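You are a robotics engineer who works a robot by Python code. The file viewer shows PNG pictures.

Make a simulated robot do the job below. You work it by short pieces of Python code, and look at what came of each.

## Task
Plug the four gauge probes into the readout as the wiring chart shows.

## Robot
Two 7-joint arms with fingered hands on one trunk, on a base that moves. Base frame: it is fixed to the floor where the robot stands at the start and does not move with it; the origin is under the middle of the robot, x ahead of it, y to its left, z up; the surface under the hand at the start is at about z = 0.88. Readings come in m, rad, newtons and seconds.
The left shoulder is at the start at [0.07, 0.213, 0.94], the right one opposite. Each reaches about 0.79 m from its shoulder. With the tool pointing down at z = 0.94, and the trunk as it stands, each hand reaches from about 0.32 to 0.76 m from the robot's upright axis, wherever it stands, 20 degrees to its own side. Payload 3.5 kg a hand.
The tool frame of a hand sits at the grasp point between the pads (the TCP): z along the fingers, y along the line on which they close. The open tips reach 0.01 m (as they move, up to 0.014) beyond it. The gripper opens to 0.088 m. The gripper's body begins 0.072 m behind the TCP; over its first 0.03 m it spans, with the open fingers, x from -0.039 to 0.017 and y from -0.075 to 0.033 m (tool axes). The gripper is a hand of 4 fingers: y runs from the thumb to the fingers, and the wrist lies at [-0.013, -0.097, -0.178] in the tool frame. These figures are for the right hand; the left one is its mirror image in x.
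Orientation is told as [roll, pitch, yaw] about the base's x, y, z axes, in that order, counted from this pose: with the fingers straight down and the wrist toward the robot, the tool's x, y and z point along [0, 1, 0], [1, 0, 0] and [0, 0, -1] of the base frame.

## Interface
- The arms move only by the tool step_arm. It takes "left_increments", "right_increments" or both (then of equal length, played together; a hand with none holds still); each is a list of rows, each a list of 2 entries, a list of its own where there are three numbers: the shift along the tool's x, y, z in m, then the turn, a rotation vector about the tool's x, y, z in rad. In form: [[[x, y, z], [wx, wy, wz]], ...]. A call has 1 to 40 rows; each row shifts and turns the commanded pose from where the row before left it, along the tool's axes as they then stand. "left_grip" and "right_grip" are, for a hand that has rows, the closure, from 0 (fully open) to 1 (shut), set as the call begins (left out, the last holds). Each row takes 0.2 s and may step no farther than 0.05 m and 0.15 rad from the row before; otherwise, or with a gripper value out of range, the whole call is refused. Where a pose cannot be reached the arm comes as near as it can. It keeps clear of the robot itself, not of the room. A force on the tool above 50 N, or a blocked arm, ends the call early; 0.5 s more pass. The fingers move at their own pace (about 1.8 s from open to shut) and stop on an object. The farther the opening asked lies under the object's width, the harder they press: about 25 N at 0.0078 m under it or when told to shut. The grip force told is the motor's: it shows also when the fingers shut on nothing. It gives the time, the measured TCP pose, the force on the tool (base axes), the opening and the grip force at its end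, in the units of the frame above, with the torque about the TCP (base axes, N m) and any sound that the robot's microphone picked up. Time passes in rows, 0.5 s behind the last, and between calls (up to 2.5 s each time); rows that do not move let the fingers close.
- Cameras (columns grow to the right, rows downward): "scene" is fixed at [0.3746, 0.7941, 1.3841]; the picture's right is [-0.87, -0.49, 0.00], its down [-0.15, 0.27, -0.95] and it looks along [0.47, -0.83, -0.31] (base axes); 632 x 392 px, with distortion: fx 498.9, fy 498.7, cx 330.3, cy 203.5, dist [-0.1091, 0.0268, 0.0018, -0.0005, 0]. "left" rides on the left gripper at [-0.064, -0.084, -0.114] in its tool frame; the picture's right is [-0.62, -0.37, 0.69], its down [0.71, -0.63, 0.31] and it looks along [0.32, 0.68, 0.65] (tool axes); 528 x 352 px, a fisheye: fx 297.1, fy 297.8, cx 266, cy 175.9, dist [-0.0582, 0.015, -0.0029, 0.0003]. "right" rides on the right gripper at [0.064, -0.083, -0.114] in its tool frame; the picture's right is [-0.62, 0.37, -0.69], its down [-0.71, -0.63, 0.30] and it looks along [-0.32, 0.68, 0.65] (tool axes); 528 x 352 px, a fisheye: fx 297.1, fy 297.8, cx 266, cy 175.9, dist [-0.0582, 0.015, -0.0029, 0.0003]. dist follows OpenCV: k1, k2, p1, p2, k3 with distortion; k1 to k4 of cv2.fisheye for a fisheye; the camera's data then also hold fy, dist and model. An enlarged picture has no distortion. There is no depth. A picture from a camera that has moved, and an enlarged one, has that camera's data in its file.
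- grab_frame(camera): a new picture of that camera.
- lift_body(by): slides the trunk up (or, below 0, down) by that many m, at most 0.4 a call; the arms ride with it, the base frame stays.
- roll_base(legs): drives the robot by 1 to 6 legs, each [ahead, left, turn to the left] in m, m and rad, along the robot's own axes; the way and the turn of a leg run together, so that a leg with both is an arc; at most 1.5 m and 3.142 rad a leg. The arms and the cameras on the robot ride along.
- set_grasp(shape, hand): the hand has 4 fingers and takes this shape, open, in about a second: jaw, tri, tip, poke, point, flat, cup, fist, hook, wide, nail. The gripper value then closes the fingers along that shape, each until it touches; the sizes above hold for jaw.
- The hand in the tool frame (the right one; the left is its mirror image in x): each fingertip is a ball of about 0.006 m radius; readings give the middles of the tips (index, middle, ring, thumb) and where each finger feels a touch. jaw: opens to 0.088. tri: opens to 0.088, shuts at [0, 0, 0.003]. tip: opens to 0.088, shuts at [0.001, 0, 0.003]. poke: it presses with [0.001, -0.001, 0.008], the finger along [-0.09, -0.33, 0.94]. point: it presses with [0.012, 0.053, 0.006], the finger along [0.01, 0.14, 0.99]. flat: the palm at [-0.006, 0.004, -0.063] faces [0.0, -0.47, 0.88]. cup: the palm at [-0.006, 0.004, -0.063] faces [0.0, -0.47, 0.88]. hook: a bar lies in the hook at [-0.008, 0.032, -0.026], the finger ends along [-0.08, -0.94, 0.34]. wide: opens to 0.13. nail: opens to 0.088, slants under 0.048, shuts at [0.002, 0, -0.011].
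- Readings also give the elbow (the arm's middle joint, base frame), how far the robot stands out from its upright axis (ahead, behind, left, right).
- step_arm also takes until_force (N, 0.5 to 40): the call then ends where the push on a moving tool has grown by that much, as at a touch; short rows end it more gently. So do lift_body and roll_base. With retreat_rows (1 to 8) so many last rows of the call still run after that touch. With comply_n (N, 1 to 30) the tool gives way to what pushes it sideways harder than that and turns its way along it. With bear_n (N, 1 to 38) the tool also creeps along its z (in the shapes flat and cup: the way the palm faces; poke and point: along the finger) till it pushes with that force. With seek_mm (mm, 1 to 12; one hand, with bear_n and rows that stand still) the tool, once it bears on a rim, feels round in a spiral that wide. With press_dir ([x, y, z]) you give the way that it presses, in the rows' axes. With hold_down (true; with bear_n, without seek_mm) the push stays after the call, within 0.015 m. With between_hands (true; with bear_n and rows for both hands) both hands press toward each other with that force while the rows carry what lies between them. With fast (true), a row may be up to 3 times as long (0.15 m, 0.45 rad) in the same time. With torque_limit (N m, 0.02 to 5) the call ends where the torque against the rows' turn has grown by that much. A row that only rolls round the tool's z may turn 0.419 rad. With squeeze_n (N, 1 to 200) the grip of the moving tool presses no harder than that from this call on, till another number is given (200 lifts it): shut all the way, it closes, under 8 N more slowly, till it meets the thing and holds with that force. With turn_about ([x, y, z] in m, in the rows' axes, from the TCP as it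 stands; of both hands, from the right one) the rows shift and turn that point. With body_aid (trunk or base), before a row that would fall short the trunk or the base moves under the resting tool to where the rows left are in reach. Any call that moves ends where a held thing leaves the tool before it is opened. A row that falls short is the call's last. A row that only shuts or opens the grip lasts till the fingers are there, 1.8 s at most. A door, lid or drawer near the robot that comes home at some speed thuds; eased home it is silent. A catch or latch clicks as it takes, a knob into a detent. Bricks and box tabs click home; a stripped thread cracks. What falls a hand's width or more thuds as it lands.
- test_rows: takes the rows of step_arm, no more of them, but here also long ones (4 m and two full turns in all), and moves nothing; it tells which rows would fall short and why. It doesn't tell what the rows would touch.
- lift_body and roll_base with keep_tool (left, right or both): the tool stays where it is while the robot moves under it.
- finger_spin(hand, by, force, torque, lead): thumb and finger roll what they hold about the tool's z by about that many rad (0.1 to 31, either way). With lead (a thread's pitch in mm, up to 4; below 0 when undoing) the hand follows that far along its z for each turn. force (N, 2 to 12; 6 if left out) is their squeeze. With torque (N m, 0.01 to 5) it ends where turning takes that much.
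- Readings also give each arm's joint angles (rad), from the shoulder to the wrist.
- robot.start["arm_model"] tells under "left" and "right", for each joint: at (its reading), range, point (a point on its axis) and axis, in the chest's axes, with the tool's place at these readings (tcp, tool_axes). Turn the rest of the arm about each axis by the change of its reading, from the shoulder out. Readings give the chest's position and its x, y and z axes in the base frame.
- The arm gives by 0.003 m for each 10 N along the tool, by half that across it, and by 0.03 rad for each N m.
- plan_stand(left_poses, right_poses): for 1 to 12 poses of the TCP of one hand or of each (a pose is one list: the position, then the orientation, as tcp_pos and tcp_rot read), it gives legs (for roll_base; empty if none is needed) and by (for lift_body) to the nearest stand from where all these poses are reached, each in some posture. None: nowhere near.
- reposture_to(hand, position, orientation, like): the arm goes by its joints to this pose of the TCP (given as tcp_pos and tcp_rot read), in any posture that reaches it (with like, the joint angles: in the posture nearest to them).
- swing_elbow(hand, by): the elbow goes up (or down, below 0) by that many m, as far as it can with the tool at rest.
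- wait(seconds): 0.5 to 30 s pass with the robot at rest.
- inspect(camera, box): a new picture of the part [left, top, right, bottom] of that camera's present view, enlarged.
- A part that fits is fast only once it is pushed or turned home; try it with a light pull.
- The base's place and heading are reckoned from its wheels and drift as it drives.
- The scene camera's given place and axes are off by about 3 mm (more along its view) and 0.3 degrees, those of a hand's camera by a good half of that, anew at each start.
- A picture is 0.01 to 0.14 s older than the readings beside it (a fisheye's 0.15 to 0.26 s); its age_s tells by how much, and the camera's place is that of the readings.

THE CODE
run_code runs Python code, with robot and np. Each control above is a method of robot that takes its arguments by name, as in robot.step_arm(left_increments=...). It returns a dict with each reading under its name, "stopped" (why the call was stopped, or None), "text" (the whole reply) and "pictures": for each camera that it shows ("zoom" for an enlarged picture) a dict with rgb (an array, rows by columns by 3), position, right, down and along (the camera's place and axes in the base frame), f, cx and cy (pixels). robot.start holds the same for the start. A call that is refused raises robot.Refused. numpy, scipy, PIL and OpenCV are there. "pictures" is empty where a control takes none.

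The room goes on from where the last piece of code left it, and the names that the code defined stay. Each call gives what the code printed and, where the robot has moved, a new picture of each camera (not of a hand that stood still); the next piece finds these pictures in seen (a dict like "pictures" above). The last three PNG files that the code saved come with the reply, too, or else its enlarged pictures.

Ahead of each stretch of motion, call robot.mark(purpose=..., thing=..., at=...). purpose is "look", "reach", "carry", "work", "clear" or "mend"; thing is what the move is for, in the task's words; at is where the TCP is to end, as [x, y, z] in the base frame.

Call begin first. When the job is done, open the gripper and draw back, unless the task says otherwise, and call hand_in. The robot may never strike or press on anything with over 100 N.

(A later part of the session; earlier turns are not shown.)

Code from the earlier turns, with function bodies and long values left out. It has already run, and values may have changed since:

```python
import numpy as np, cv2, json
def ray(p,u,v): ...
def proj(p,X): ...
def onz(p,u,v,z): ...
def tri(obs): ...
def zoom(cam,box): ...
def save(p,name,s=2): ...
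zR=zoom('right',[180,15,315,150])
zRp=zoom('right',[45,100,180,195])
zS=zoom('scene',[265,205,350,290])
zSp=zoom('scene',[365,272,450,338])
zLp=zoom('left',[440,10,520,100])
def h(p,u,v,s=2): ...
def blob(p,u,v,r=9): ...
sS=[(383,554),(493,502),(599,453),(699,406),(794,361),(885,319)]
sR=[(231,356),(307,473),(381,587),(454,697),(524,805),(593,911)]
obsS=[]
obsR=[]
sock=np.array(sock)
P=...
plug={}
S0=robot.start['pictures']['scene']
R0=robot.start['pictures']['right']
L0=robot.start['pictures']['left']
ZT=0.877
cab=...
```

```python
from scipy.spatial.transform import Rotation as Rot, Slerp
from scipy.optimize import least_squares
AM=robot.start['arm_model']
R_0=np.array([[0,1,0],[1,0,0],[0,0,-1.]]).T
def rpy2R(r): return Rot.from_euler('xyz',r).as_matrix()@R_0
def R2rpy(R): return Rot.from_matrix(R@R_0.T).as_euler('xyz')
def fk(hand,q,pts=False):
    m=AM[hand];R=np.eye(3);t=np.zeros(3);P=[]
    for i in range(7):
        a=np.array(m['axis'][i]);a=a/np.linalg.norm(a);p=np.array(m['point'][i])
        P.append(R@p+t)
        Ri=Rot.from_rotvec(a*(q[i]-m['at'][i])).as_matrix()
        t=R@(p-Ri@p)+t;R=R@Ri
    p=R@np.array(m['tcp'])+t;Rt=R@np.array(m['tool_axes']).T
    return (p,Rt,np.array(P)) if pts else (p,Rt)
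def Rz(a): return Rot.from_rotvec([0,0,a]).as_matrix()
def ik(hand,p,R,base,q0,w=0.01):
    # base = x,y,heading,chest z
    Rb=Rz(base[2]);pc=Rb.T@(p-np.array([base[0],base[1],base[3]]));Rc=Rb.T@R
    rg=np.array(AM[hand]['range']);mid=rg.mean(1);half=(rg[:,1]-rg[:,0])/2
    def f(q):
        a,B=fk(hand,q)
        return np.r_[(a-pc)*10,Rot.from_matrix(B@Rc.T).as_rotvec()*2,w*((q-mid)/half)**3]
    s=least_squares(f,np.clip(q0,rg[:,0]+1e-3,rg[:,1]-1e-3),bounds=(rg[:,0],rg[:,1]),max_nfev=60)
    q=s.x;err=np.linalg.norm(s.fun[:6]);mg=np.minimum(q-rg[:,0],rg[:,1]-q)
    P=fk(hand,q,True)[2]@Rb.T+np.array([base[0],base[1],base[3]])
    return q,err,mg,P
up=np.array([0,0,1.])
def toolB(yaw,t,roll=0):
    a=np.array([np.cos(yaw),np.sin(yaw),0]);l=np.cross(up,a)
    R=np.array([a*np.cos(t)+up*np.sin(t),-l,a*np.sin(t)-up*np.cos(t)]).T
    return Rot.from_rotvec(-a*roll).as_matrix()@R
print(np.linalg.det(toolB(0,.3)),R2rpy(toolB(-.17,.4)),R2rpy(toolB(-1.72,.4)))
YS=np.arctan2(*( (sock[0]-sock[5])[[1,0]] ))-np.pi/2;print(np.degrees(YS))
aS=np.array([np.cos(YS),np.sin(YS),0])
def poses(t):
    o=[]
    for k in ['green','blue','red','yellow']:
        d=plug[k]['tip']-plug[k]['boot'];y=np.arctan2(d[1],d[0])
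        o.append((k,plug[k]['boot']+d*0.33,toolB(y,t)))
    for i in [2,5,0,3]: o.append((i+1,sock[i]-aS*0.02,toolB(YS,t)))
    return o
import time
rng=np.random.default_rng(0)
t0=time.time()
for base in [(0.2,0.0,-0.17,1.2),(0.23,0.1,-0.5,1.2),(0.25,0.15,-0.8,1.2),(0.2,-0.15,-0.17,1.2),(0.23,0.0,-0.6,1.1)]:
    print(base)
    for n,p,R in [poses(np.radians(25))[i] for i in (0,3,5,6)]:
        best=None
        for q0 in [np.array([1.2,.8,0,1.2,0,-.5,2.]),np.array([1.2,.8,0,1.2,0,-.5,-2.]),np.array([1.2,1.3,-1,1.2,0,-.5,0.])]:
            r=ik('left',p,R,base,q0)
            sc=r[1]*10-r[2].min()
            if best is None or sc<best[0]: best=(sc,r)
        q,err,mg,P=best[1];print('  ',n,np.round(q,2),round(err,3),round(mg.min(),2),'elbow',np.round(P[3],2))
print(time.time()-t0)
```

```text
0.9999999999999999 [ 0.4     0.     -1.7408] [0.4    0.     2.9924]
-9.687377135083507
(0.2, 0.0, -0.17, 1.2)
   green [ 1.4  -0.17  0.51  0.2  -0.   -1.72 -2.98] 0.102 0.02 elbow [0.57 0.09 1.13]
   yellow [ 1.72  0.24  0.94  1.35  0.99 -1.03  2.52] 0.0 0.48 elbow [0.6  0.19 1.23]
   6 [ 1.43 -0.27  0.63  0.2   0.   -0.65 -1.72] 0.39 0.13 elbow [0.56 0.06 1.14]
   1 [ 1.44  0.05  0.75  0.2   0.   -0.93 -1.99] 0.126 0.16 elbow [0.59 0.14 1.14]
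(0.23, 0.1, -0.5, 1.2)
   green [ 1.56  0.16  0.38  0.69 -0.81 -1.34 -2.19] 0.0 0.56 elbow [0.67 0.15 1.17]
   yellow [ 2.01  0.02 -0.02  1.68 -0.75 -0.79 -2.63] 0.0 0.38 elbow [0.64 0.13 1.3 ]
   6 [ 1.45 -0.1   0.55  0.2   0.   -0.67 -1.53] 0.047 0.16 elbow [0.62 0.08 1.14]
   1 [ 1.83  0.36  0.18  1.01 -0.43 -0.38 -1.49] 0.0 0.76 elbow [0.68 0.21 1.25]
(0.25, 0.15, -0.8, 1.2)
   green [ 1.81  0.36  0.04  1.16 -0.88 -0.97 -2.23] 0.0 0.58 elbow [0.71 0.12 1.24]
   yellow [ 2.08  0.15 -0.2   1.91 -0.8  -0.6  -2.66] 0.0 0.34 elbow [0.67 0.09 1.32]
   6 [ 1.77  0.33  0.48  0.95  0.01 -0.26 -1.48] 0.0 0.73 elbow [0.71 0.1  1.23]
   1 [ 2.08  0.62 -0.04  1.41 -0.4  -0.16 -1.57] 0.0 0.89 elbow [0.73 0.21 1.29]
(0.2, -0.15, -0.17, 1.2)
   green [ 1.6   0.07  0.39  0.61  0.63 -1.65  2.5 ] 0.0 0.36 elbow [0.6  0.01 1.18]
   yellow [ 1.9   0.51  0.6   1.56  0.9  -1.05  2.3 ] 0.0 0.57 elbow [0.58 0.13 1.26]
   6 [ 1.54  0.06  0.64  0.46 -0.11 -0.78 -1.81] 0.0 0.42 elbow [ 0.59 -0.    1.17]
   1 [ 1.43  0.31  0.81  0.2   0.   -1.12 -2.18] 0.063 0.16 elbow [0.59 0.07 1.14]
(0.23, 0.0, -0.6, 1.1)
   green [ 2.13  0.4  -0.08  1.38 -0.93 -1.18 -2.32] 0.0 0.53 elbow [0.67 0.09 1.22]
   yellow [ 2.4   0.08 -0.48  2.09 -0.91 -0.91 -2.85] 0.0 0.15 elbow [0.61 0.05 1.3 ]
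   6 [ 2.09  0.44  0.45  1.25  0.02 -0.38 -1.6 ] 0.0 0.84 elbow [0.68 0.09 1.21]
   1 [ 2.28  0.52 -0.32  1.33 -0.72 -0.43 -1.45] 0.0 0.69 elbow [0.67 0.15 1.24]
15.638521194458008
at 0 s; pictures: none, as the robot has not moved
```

```python
for k,cs in {'yellow':[(203,507),(273,487),(355,600),(285,628)],'red':[(335,367),(392,347),(480,450),(425,475)]}.items():
    c=np.array([onz(*h(zRp,*q),0.893) for q in cs]);print(k,np.linalg.norm(np.roll(c,-1,0)-c,axis=1))
print('scene yellow',np.linalg.norm(onz(*h(zSp,778,572),.893)-onz(*h(zSp,843,596),.893)),np.linalg.norm(onz(*h(zSp,950,522),.893)-onz(*h(zSp,843,596),.893)))
o,d=ray(*h(zSp,843,596));X=onz(*h(zSp,843,596),.893)
for hh in (.012,.014,.016,.018): print(hh,proj(zSp,X-[0,0,hh])*2+.5)
print('pin',np.linalg.norm(onz(*h(zRp,322,622),.885)-onz(*h(zRp,408,730),.885)))
for z in (0.1,0.2,0.3,0.4):
    print(z,'base',[onz(*h(R0,*q,2.5),z)[:2] for q in [(0,745),(25,775),(58,870)]],onz(*h(L0,1313,790,2.5),z)[:2],'shelf',[onz(*h(L0,*q,2.5),z)[:2] for q in [(1090,580),(1310,410)]])
print('leg',onz(*h(L0,1112,628,2.5),0),'cart leg',onz(*h(L0,1015,655,2.5),0),onz(*h(L0,1100,835,2.5),0))
PS=poses(np.radians(25))
res=[]
for hd in (-0.6,-0.8,-1.0):
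  for by in (-0.1,0.0,0.1):
    for cz in (1.12,1.22):
        bx=(0.538+0.168*by-0.37)/0.986
        base=(bx,by,hd,cz);m=[];e=[]
        for i,q0 in ((0,[1.8,.3,0,1.1,-.8,-1,-2.2]),(3,[2.1,.15,-.2,1.9,-.8,-.6,-2.6]),(5,[1.8,.3,.4,1,0,-.3,-1.5]),(6,[2,.6,0,1.4,-.4,-.2,-1.5])):
            q,err,mg,P=ik('left',PS[i][1],PS[i][2],base,np.array(q0));m.append(mg.min());e.append(err)
        print(np.round(base,2),np.round(m,2),round(max(e),3))
```

```text
yellow [0.0139 0.03   0.015  0.0308]
red [0.0138 0.0302 0.0145 0.0306]
scene yellow 0.011597501510377955 0.03115105145547609
0.012 [[838.0607 662.1106]]
0.014 [[837.3226 673.0353]]
0.016 [[836.5854 683.9453]]
0.018 [[835.8492 694.8408]]
pin 0.03023199917379117
0.1 base [array([ 0.2515, -0.0226]), array([ 0.2454, -0.0792]), array([ 0.1555, -0.1974])] [0.1464 0.2074] shelf [array([0.7103, 0.2967]), array([ 0.6041, -0.1937])]
0.2 base [array([ 0.2683, -0.029 ]), array([ 0.2627, -0.0809]), array([ 0.1803, -0.1892])] [0.1661 0.2091] shelf [array([0.6852, 0.2914]), array([ 0.5874, -0.1601])]
0.3 base [array([ 0.2851, -0.0354]), array([ 0.28  , -0.0826]), array([ 0.2051, -0.181 ])] [0.1858 0.2109] shelf [array([0.6601, 0.286 ]), array([ 0.5708, -0.1266])]
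0.4 base [array([ 0.3019, -0.0418]), array([ 0.2973, -0.0843]), array([ 0.2299, -0.1728])] [0.2056 0.2126] shelf [array([0.6351, 0.2806]), array([ 0.5542, -0.093 ])]
leg [0.6363 0.3256 0.    ] cart leg [0.7297 0.4996 0.    ] [0.3384 0.5577 0.    ]
[ 0.15 -0.1  -0.6   1.12] [0.44 0.06 0.87 0.64] 0.0
[ 0.15 -0.1  -0.6   1.22] [0.5  0.03 0.72 0.49] 0.0
[ 0.17  0.   -0.6   1.12] [0.53 0.26 0.73 0.84] 0.0
[ 0.17  0.   -0.6   1.22] [0.57 0.2  0.53 0.67] 0.0
[ 0.19  0.1  -0.6   1.12] [0.5  0.49 0.16 0.87] 0.062
[ 0.19  0.1  -0.6   1.22] [0.47 0.41 0.16 0.69] 0.182
[ 0.15 -0.1  -0.8   1.12] [0.44 0.   0.78 0.67] 0.001
[ 0.15 -0.1  -0.8   1.22] [0.43 0.   0.84 0.65] 0.001
[ 0.17  0.   -0.8   1.12] [0.5  0.11 0.89 0.71] 0.0
[ 0.17  0.   -0.8   1.22] [0.48 0.06 0.9  0.79] 0.0
[ 0.19  0.1  -0.8   1.12] [0.56 0.37 0.79 0.79] 0.0
[ 0.19  0.1  -0.8   1.22] [0.55 0.29 0.62 0.84] 0.0
[ 0.15 -0.1  -1.    1.12] [0.37 0.   0.57 0.37] 0.181
[ 0.15 -0.1  -1.    1.22] [0.39 0.   0.8  0.67] 0.161
[ 0.17  0.   -1.    1.12] [0.44 0.   0.7  0.5 ] 0.0
[ 0.17  0.   -1.    1.22] [0.45 0.   0.86 0.66] 0.0
[ 0.19  0.1  -1.    1.12] [0.52 0.22 0.84 0.62] 0.0
[ 0.19  0.1  -1.    1.22] [0.51 0.16 0.94 0.75] 0.0
at 0 s; pictures: none, as the robot has not moved
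```

```python
def show(r,hand='left'):
    print('t',r['t'],'stopped',r['stopped'],'pos',r[hand+'_tcp_pos'],'rot',r[hand+'_tcp_rot'],'F',r[hand+'_force'],'M',r[hand+'_moment'],'w',r[hand+'_grip_width'],'gf',r[hand+'_grip_force'])
    print('  tips',r[hand+'_fingertips'],'q',r[hand+'_joint angles'],'elbow',r[hand+'_elbow'])
g=plug['green']['boot']+(plug['green']['tip']-plug['green']['boot'])*0.33
robot.mark(purpose='reach',thing='plug of probe D (green)',at=[float(x) for x in g])
r=robot.set_grasp(shape='tri',hand='left');print(r['text'])
r=robot.lift_body(by=0.19);show(r)
# one leg is an arc: solve for the way that lands at (0.18,0.09) with heading -0.75
th=-0.75;V=np.array([[np.sin(th),-(1-np.cos(th))],[1-np.cos(th),np.sin(th)]])/th
leg=np.linalg.solve(V,[0.18,0.09]);print(leg)
r=robot.roll_base(legs=[[float(leg[0]),float(leg[1]),th]]);print(r['text'])
```

```text
t: 0.9
left_tcp_pos: [0.4794, 0.2938, 1.2443]
left_tcp_rot: [-0.001, 0.001, -0.001]
left_force: [0.3, -0.7, -0.4]
left_moment: [-0.01, 0.01, 0.02]
left_grip_width: 0.0864
left_grip_force: 0.0
left_shape: tri
left_fingertips: [[-0.0073, 0.0492, 0.0017], [0.0076, 0.0497, 0.003], [0.0208, -0.0057, -0.0423], [0.0004, -0.0502, 0.0006]]
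left_joint angles: [2.786, 0.209, -0.052, 0.419, -0.461, -1.723, 0.251]
left_elbow: [0.1963, 0.276, 1.2028]
right_tcp_pos: [0.5377, -0.1649, 1.1846]
right_tcp_rot: [-0.001, 0.002, 0.0]
right_force: [-0.1, -0.2, 0.3]
right_moment: [-0.02, -0.02, -0.01]
right_grip_width: 0.0874
right_grip_force: 0.1
right_shape: jaw
right_fingertips: [[0.005, 0.0495, 0.0025], [-0.009, 0.0497, 0.0025], [-0.0224, 0.0493, -0.0005], [-0.0001, -0.0502, 0.0008]]
right_joint angles: [2.712, -0.119, 0.162, 0.572, 0.834, -1.454, -0.649]
right_elbow: [0.2195, -0.1743, 1.1934]
trunk travel left (down, up): [-0.503, 0.337]
robot x, y, heading: [-0.0025, 0.0004, 0.003]
stands out: [0.601, 0.265, 0.368, 0.271]
chest position: [0.0024, 0.0015, 0.9395]
chest axes: [[1.0, 0.0, -0.0028], [0.0, 1.0, -0.0007], [0.0028, 0.0007, 1.0]]
t 3.8 stopped None pos [0.4807, 0.2937, 1.4342] rot [-0.001, 0.003, -0.001] F [0.0, 0.2, -0.8] M [0.03, 0.04, 0.02] w 0.0864 gf 0.0
  tips [[-0.0073, 0.0492, 0.0017], [0.0076, 0.0497, 0.003], [0.0212, -0.0064, -0.0467], [0.0004, -0.0502, 0.0006]] q [2.782, 0.208, -0.052, 0.414, -0.443, -1.726, 0.236] elbow [0.1976, 0.2749, 1.3878]
[0.1377 0.1532]
t: 6.7
left_tcp_pos: [0.7358, -0.0212, 1.434]
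left_tcp_rot: [-0.003, 0.003, -0.755]
left_force: [0.4, 0.4, 0.6]
left_moment: [-0.01, 0.02, 0.01]
left_grip_width: 0.0864
left_grip_force: 0.1
left_shape: tri
left_fingertips: [[-0.0073, 0.0492, 0.0017], [0.0076, 0.0497, 0.003], [0.0212, -0.0064, -0.0467], [0.0004, -0.0502, 0.0006]]
left_joint angles: [2.782, 0.208, -0.051, 0.412, -0.442, -1.728, 0.234]
left_elbow: [0.5138, 0.1594, 1.3894]
right_tcp_pos: [0.4642, -0.394, 1.3745]
right_tcp_rot: [-0.003, 0.003, -0.754]
right_force: [-0.1, -0.4, -0.9]
right_moment: [0.01, 0.03, 0.01]
right_grip_width: 0.0874
right_grip_force: 0.0
right_shape: jaw
right_fingertips: [[0.005, 0.0495, 0.0025], [-0.009, 0.0497, 0.0025], [-0.0224, 0.0493, -0.0005], [-0.0001, -0.0502, 0.0008]]
right_joint angles: [2.712, -0.119, 0.159, 0.571, 0.822, -1.456, -0.641]
right_elbow: [0.2225, -0.1821, 1.3828]
trunk travel left (down, up): [-0.693, 0.147]
robot x, y, heading: [0.1834, 0.0928, -0.756]
stands out: [0.603, 0.265, 0.367, 0.271]
chest position: [0.186, 0.0911, 1.1294]
chest axes: [[0.7291, -0.6844, -0.0034], [0.6844, 0.7291, -0.0009], [0.0031, -0.0017, 1.0]]
at 7 s; pictures: scene, right, left
```

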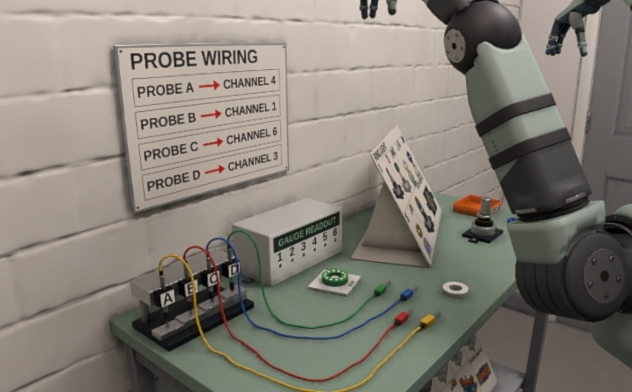

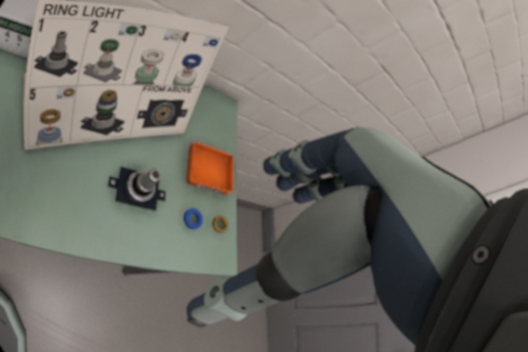

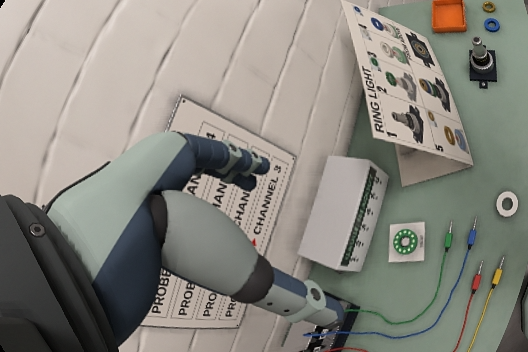

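```python
L1=seen['left'];R1=seen['right']
zL1=zoom('left',[335,160,425,275]);zL1p=zoom('left',[425,205,515,305]);zR1=zoom('right',[0,0,60,60])
save(zL1,'a.png');save(zL1p,'b.png');save(zR1,'c.png')
print(proj(zL1,sock)*2+.5,proj(zR1,sock)*2+.5)
for k in plug: print(k,proj(zL1p,[plug[k]['tip'],plug[k]['boot']])*2+.5)
```

```text
[[265.2695 822.0681]
 [303.5252 689.6806]
 [341.1545 558.7881]
 [378.309  429.2093]
 [415.0794 301.4528]
 [451.3479 175.011 ]] [[ 68.8437 721.4241]
 [215.5211 787.9327]
 [342.875  845.6111]
 [454.6158 896.1921]
 [552.9842 940.7614]
 [640.6386 980.4469]]
green [[207.5968 191.394 ]
 [180.9648 377.0935]]
blue [[420.7295 186.4569]
 [376.4995 383.4116]]
red [[523.8363 480.5572]
 [487.0955 706.6029]]
yellow [[764.8771 479.8007]
 [694.6588 710.8482]]
at 7 s; pictures: a.png, b.png, c.png
```

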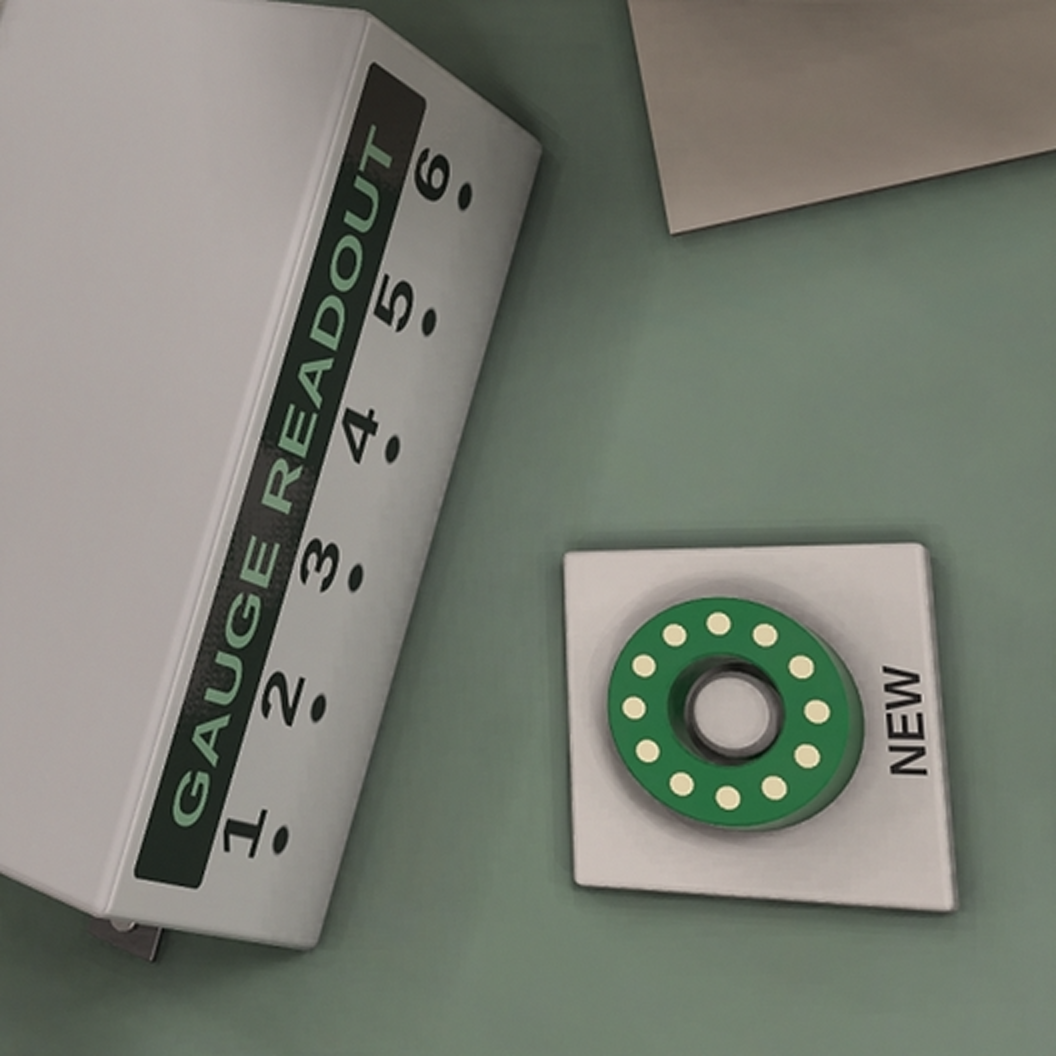

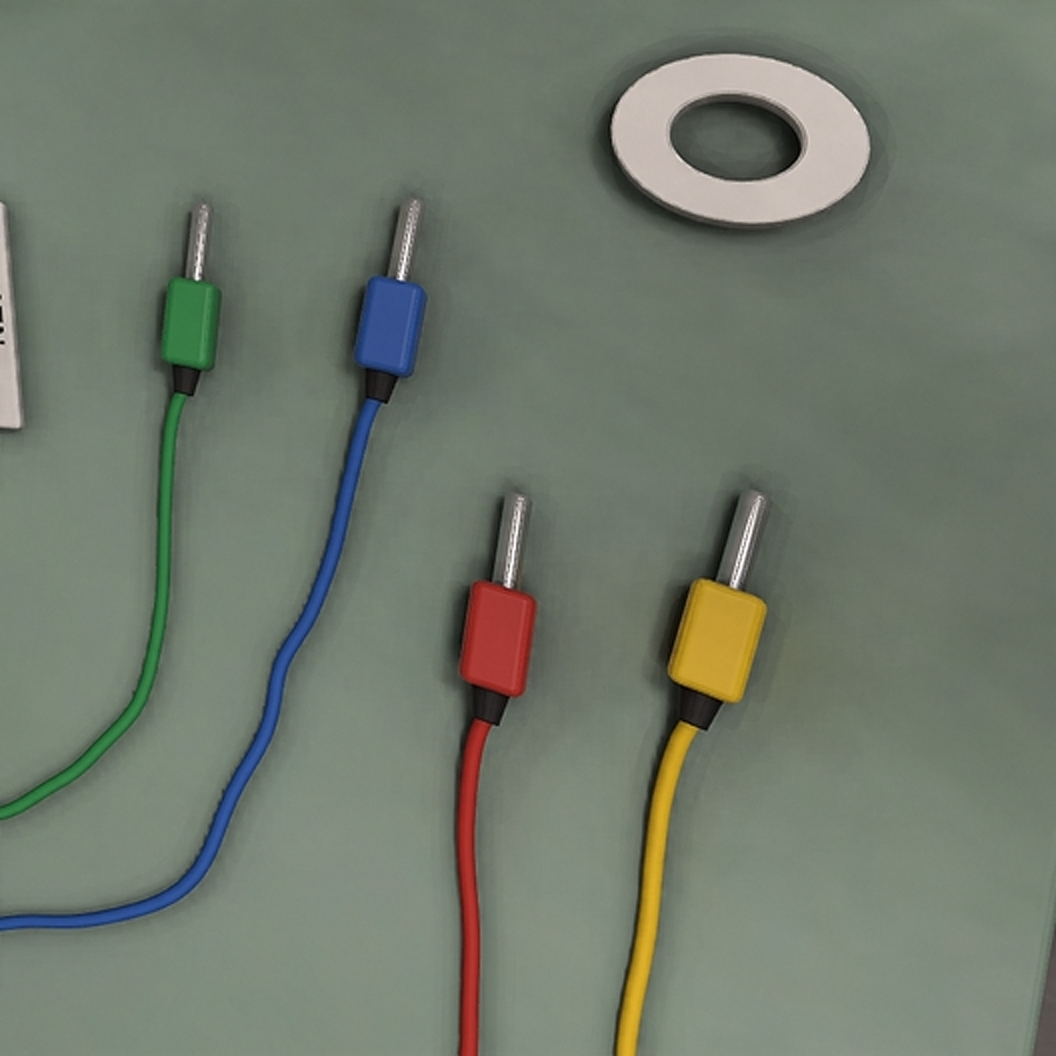

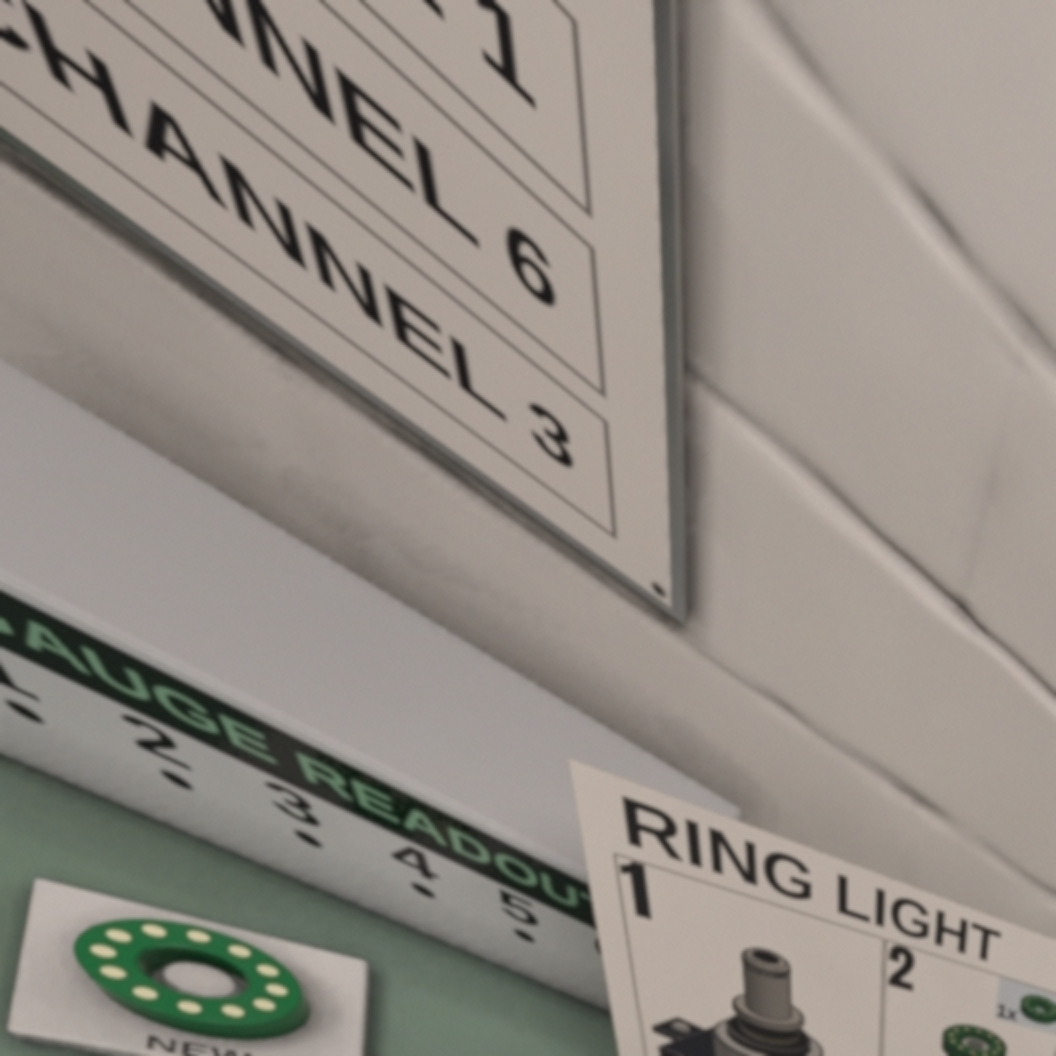

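```python
def pose(r,hand='left'): return np.array(r[hand+'_tcp_pos']),rpy2R(r[hand+'_tcp_rot'])
def rows_from(path):
    out=[]
    for (p0,R0_),(p1,R1_) in zip(path[:-1],path[1:]):
        out.append([[float(x) for x in R0_.T@(p1-p0)],[float(x) for x in Rot.from_matrix(R0_.T@R1_).as_rotvec()]])
    return out
from scipy.interpolate import PchipInterpolator, CubicSpline
def spline(wps,vmax=0.035,wmax=0.12,nmin=3,ease=True):
    P=np.array([w[0] for w in wps]);Rs=Rot.from_matrix([w[1] for w in wps])
    d=np.maximum(np.linalg.norm(np.diff(P,axis=0),axis=1)/vmax,(Rs[:-1].inv()*Rs[1:]).magnitude()/wmax)+1e-6
    s=np.r_[0,np.cumsum(d)];f=PchipInterpolator(s,P);sl=Slerp(s,Rs)
    n=max(nmin,int(np.ceil(s[-1]))+(2 if ease else 0))
    while True:
        v=np.ones(n)
        if ease and n>=5: v[0]=v[-1]=.35;v[1]=v[-2]=.75
        u=np.clip(np.r_[0,np.cumsum(v)]/v.sum()*s[-1],0,s[-1])
        path=list(zip(f(u),sl(u).as_matrix()));rw=rows_from(path)
        if max(np.linalg.norm(a) for a,b in rw)<0.048 and max(np.linalg.norm(b) for a,b in rw)<0.145: return path,rw
        n+=1
CMD=[pose(r)]
last=r
def go(wps,vmax=0.035,wmax=0.12,nmin=3,start=None,extra=0,**kw):
    global last
    st=start if start is not None else CMD[0]
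    path,rw=spline([st]+list(wps),vmax,wmax,nmin)
    rw=rw+[[[0,0,0],[0,0,0]]]*extra
    r=robot.step_arm(left_increments=rw,**kw);last=r
    CMD[0]=path[-1] if not r['stopped'] else pose(r)
    show(r);p,R=pose(r)
    print('  rows',len(rw),'off cmd',(p-path[-1][0])*1000,Rot.from_matrix(R@path[-1][1].T).as_rotvec())
    return r
TILT=np.radians(22)
gy=np.radians(-95.5);ga=np.array([np.cos(gy),np.sin(gy),0])
gp=plug['green']['boot']+ga*0.021+[0,0.003,0.065]
gR=toolB(gy,TILT)
p0,R0_=pose(r)
mid=(p0*0.45+gp*0.55+[0.02,0.0,0],Slerp([0,1],Rot.from_matrix([R0_,gR]))(0.5).as_matrix())
print(mid[0],R2rpy(mid[1]))
path,rw=spline([(p0,R0_),mid,(gp,gR)])
print(len(rw),robot.test_rows(left_increments=rw)['text'])
# and on to the socket
path2,rw2=spline([(gp,gR),(sock[2]-aS*0.07+[0,0,.04],toolB(YS,TILT)),(sock[2]-aS*0.02,toolB(YS,TILT))])
print(len(rw2),robot.test_rows(left_increments=(rw+rw2)[:40])['text'])
```

```text
[ 0.7591 -0.0524  1.1668] [ 0.1894 -0.137  -1.9961]
23 every row is in reach
left fingertips at the last pose, as now bent (base frame): [[0.691, -0.066, 0.945], [0.689, -0.079, 0.949], [0.745, -0.079, 1.001], [0.789, -0.082, 0.949]]
17 every row is in reach
left fingertips at the last pose, as now bent (base frame): [[0.907, -0.139, 0.913], [0.92, -0.142, 0.918], [0.923, -0.086, 0.969], [0.929, -0.042, 0.917]]
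at 7 s; pictures: scene
```

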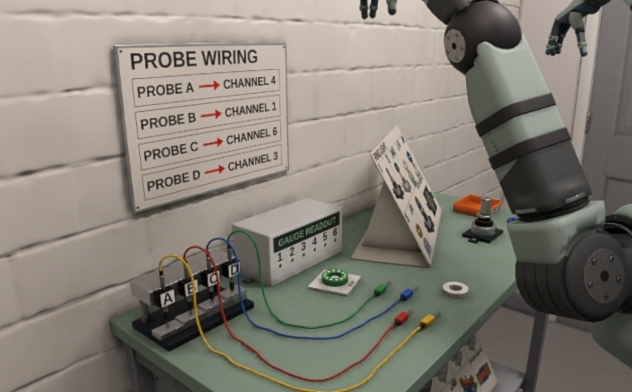

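```python
r=go([mid],left_grip=0.58)
L2=robot.grab_frame(camera='left')['pictures']['left']
print(proj(L2,sock))
for k in plug: print(k,proj(L2,[plug[k]['tip'],plug[k]['boot']]))
```

```text
t 10.5 stopped None pos [0.7543, -0.0516, 1.1681] rot [0.192, -0.137, -1.994] F [-0.8, -0.3, -0.2] M [-0.02, -0.01, -0.02] w 0.0365 gf 0.1
  tips [[-0.0072, 0.0239, 0.0035], [0.0063, 0.0248, 0.0031], [0.0213, -0.0058, -0.0462], [-0.0003, -0.0251, 0.0021]] q [2.705, 0.351, -0.445, 1.314, -1.253, -0.82, -0.698] elbow [0.5584, 0.1888, 1.3658]
  rows 13 off cmd [-4.7998  0.8389  1.2501] [-0.001  -0.0024  0.0024]
[[394.4882 398.8401]
 [379.6462 379.9265]
 [365.2388 361.3051]
 [351.4393 343.213 ]
 [338.4432 325.9049]
 [326.2799 309.5208]]
green [[425.5499 223.0913]
 [463.7455 246.2327]]
blue [[436.0931 180.2708]
 [474.2589 203.1123]]
red [[497.462  180.6148]
 [541.6903 204.2338]]
yellow [[498.945  139.4368]
 [541.4993 164.1971]]
at 11 s; pictures: scene, left
```

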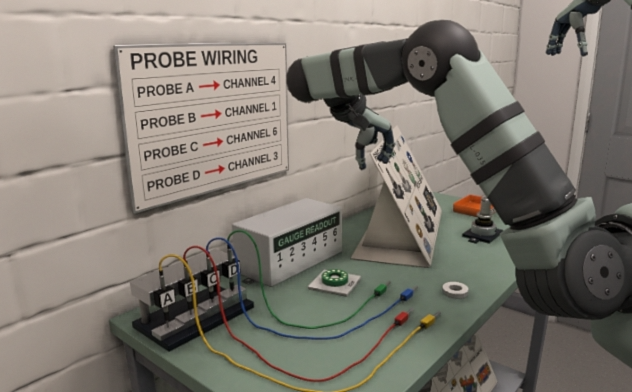

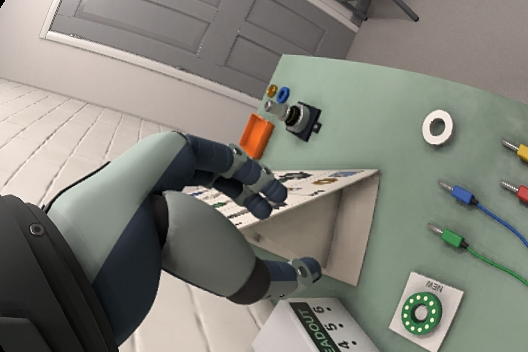

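```python
zL2=zoom('left',[300,285,370,351]);zL2r=zoom('left',[385,275,465,351]);zL2p=zoom('left',[420,165,500,260])
r2=last
save(zL2,'a.png');save(zL2r,'b.png');save(zL2p,'c.png')
print(proj(zL2,sock)*2+.5)
```

```text
[[1628.8694 2189.2772]
 [1265.5216 1656.5636]
 [ 973.6155 1229.2367]
 [ 733.731   878.3176]
 [ 533.8618  585.5618]
 [ 364.1966  337.318 ]]
at 11 s; pictures: a.png, b.png, c.png
```

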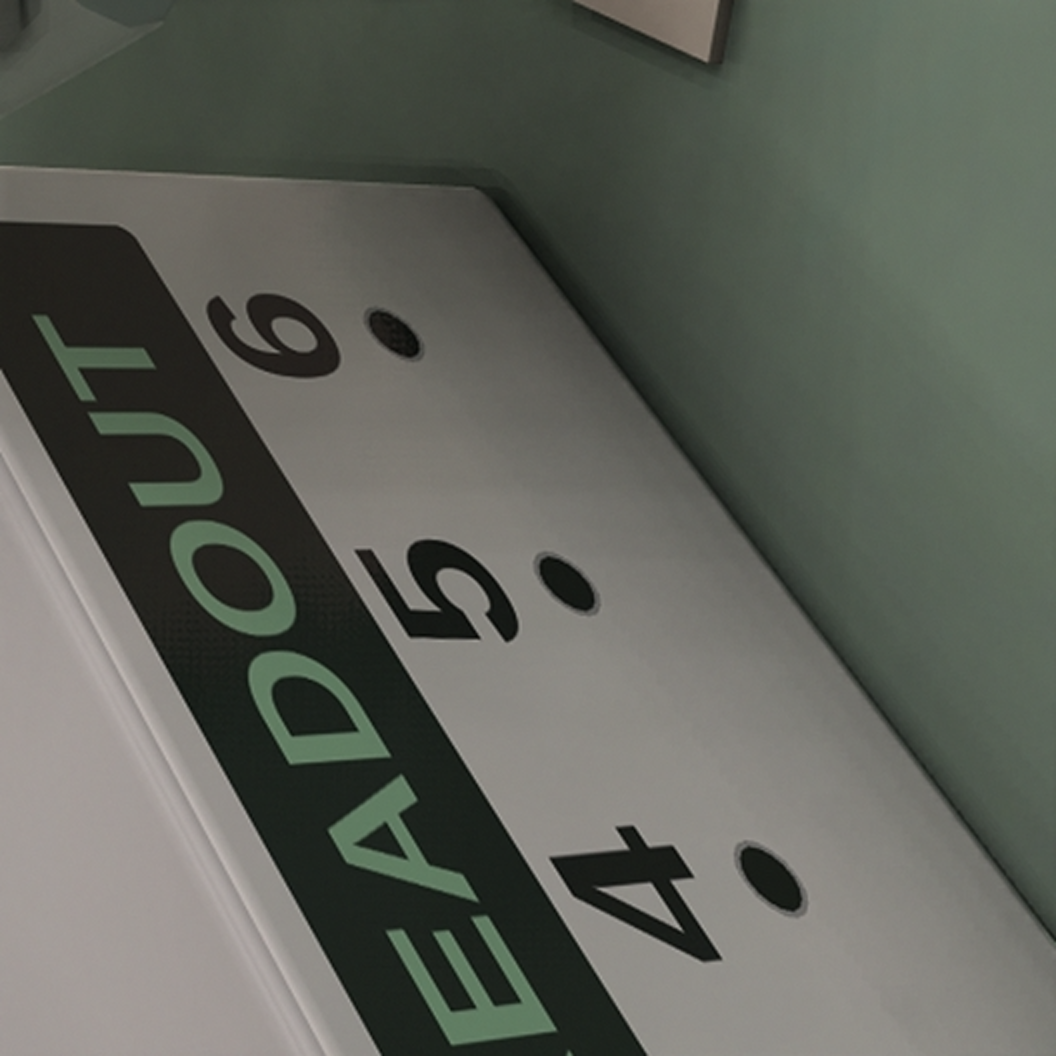

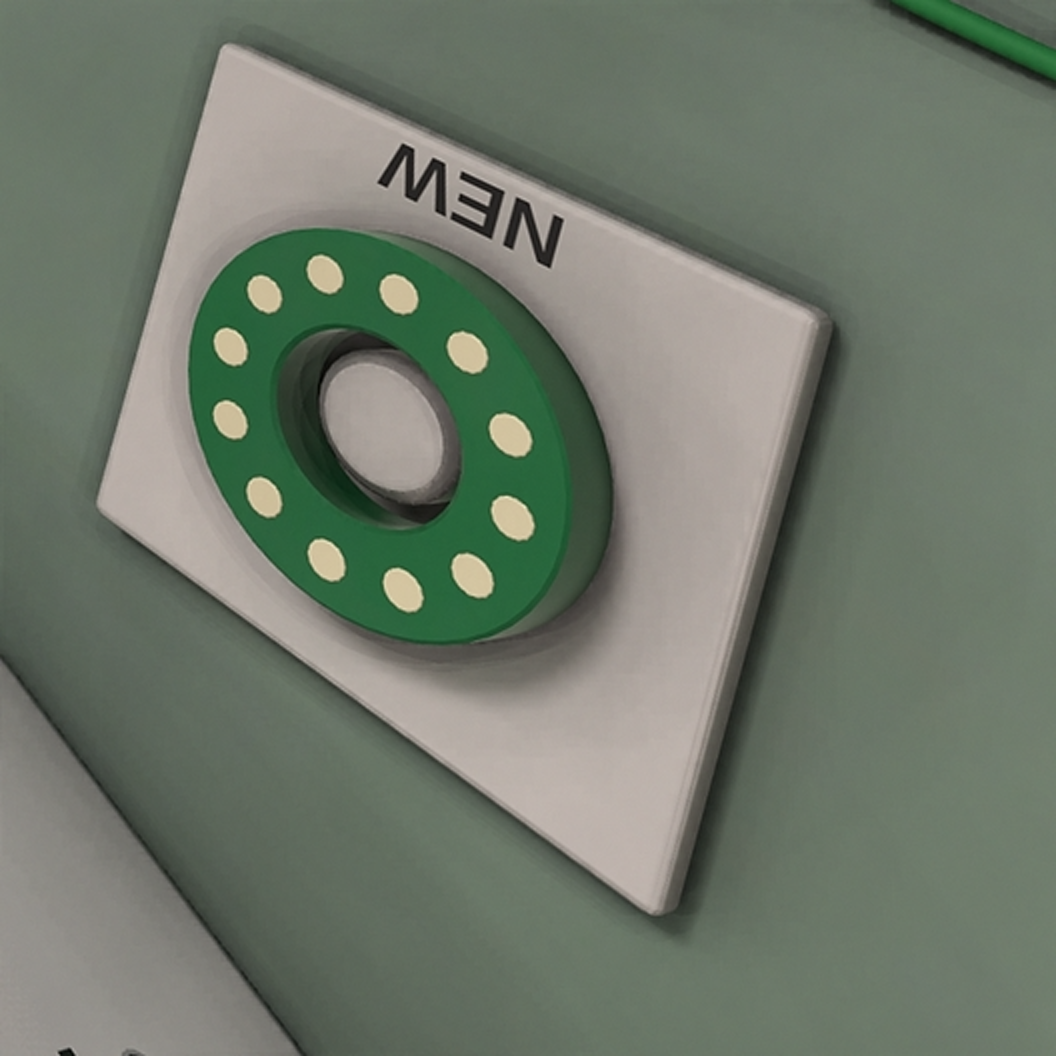

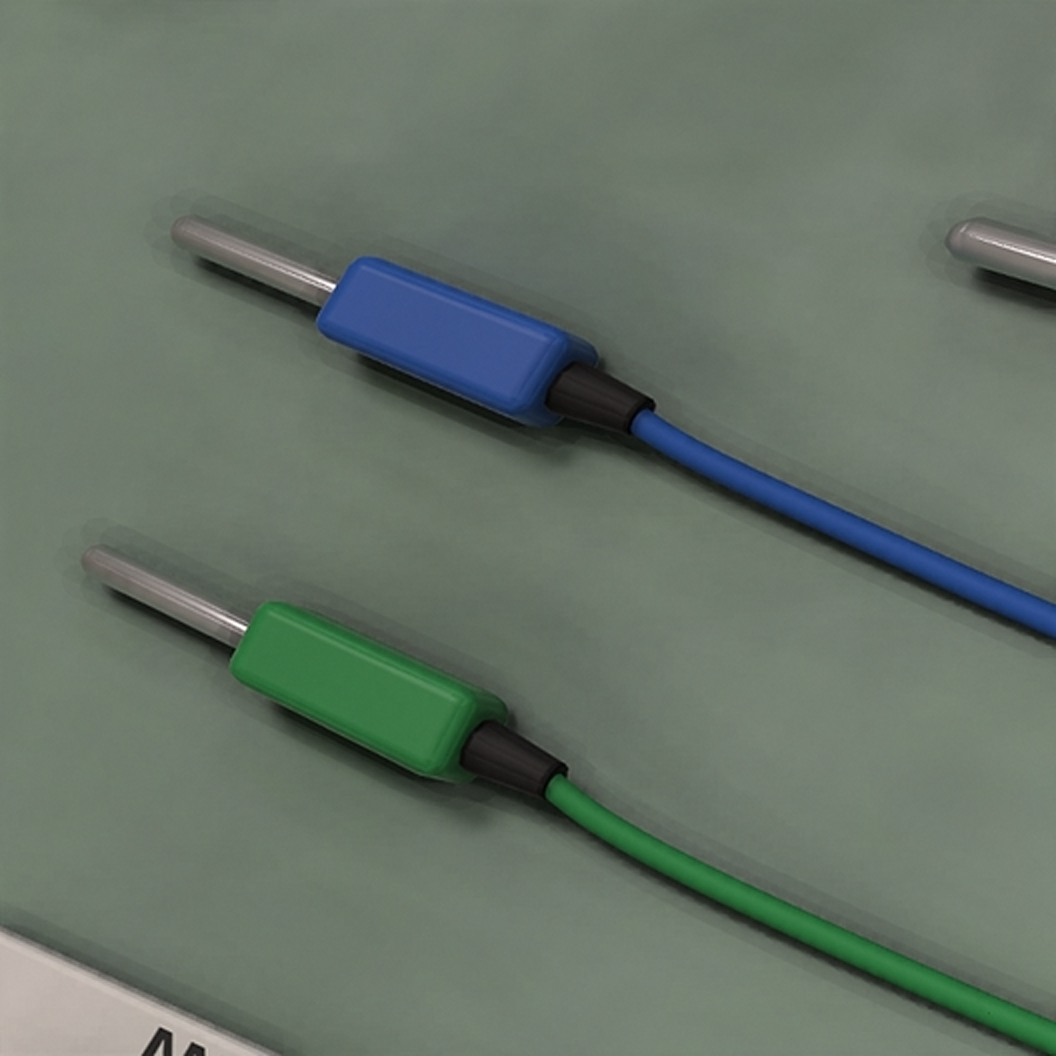

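```python
CMD[0]=pose(last)
gp=np.array([0.743,-0.078,0.935])
r=go([(gp+[0.003,0,0.06],Slerp([0,1],Rot.from_matrix([CMD[0][1],gR]))(0.92).as_matrix()),(gp,gR)]);r3=r
L3=robot.grab_frame(camera='left')['pictures']['left']
for k in plug: print(k,proj(L3,[plug[k]['tip'],plug[k]['boot']]))
print(proj(L3,[0.8458,-0.0767,0.8978]))
```

```text
t 13.8 stopped None pos [0.742, -0.0762, 0.9349] rot [0.385, -0.004, 3.043] F [0.4, -0.5, 0.6] M [-0.01, -0.03, -0.01] w 0.0365 gf 0.1
  tips [[-0.0072, 0.0239, 0.0035], [0.0063, 0.0248, 0.0031], [0.0213, -0.0058, -0.0462], [-0.0003, -0.0251, 0.0021]] q [1.904, 0.546, 0.222, 0.904, -1.234, -1.457, -1.759] elbow [0.6629, 0.1354, 1.1869]
  rows 14 off cmd [-1.   1.8 -0.1] [-0.0006  0.0041 -0.0026]
green [[313.5051 272.4771]
 [363.1519 202.7547]]
blue [[275.616  226.3147]
 [312.5305 165.1027]]
red [[298.0471 114.6468]
 [335.2288  32.3574]]
yellow [[266.2039 104.5948]
 [298.3444  37.7953]]
[[441.316  361.7723]]
at 14 s; pictures: scene, left
```

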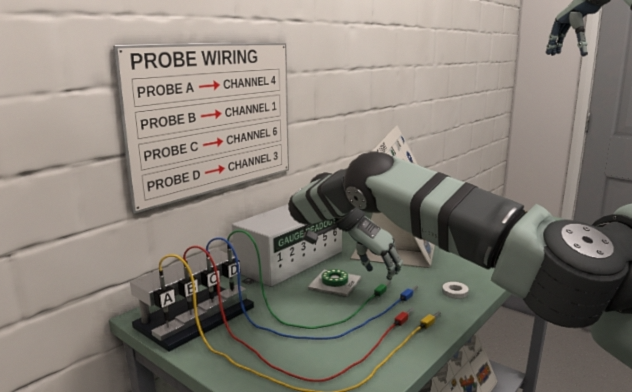

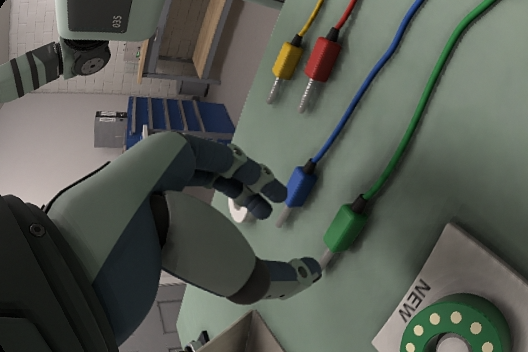

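```python
zL3p=zoom('left',[265,150,395,280]);zL3r=zoom('left',[385,270,515,351]);zS3=zoom('scene',[320,215,425,305]);zL3q=zoom('left',[255,20,355,120])
save(zL3p,'a.png');save(zL3q,'b.png');save(zS3,'c.png')
```

```text
at 14 s; pictures: a.png, b.png, c.png
```

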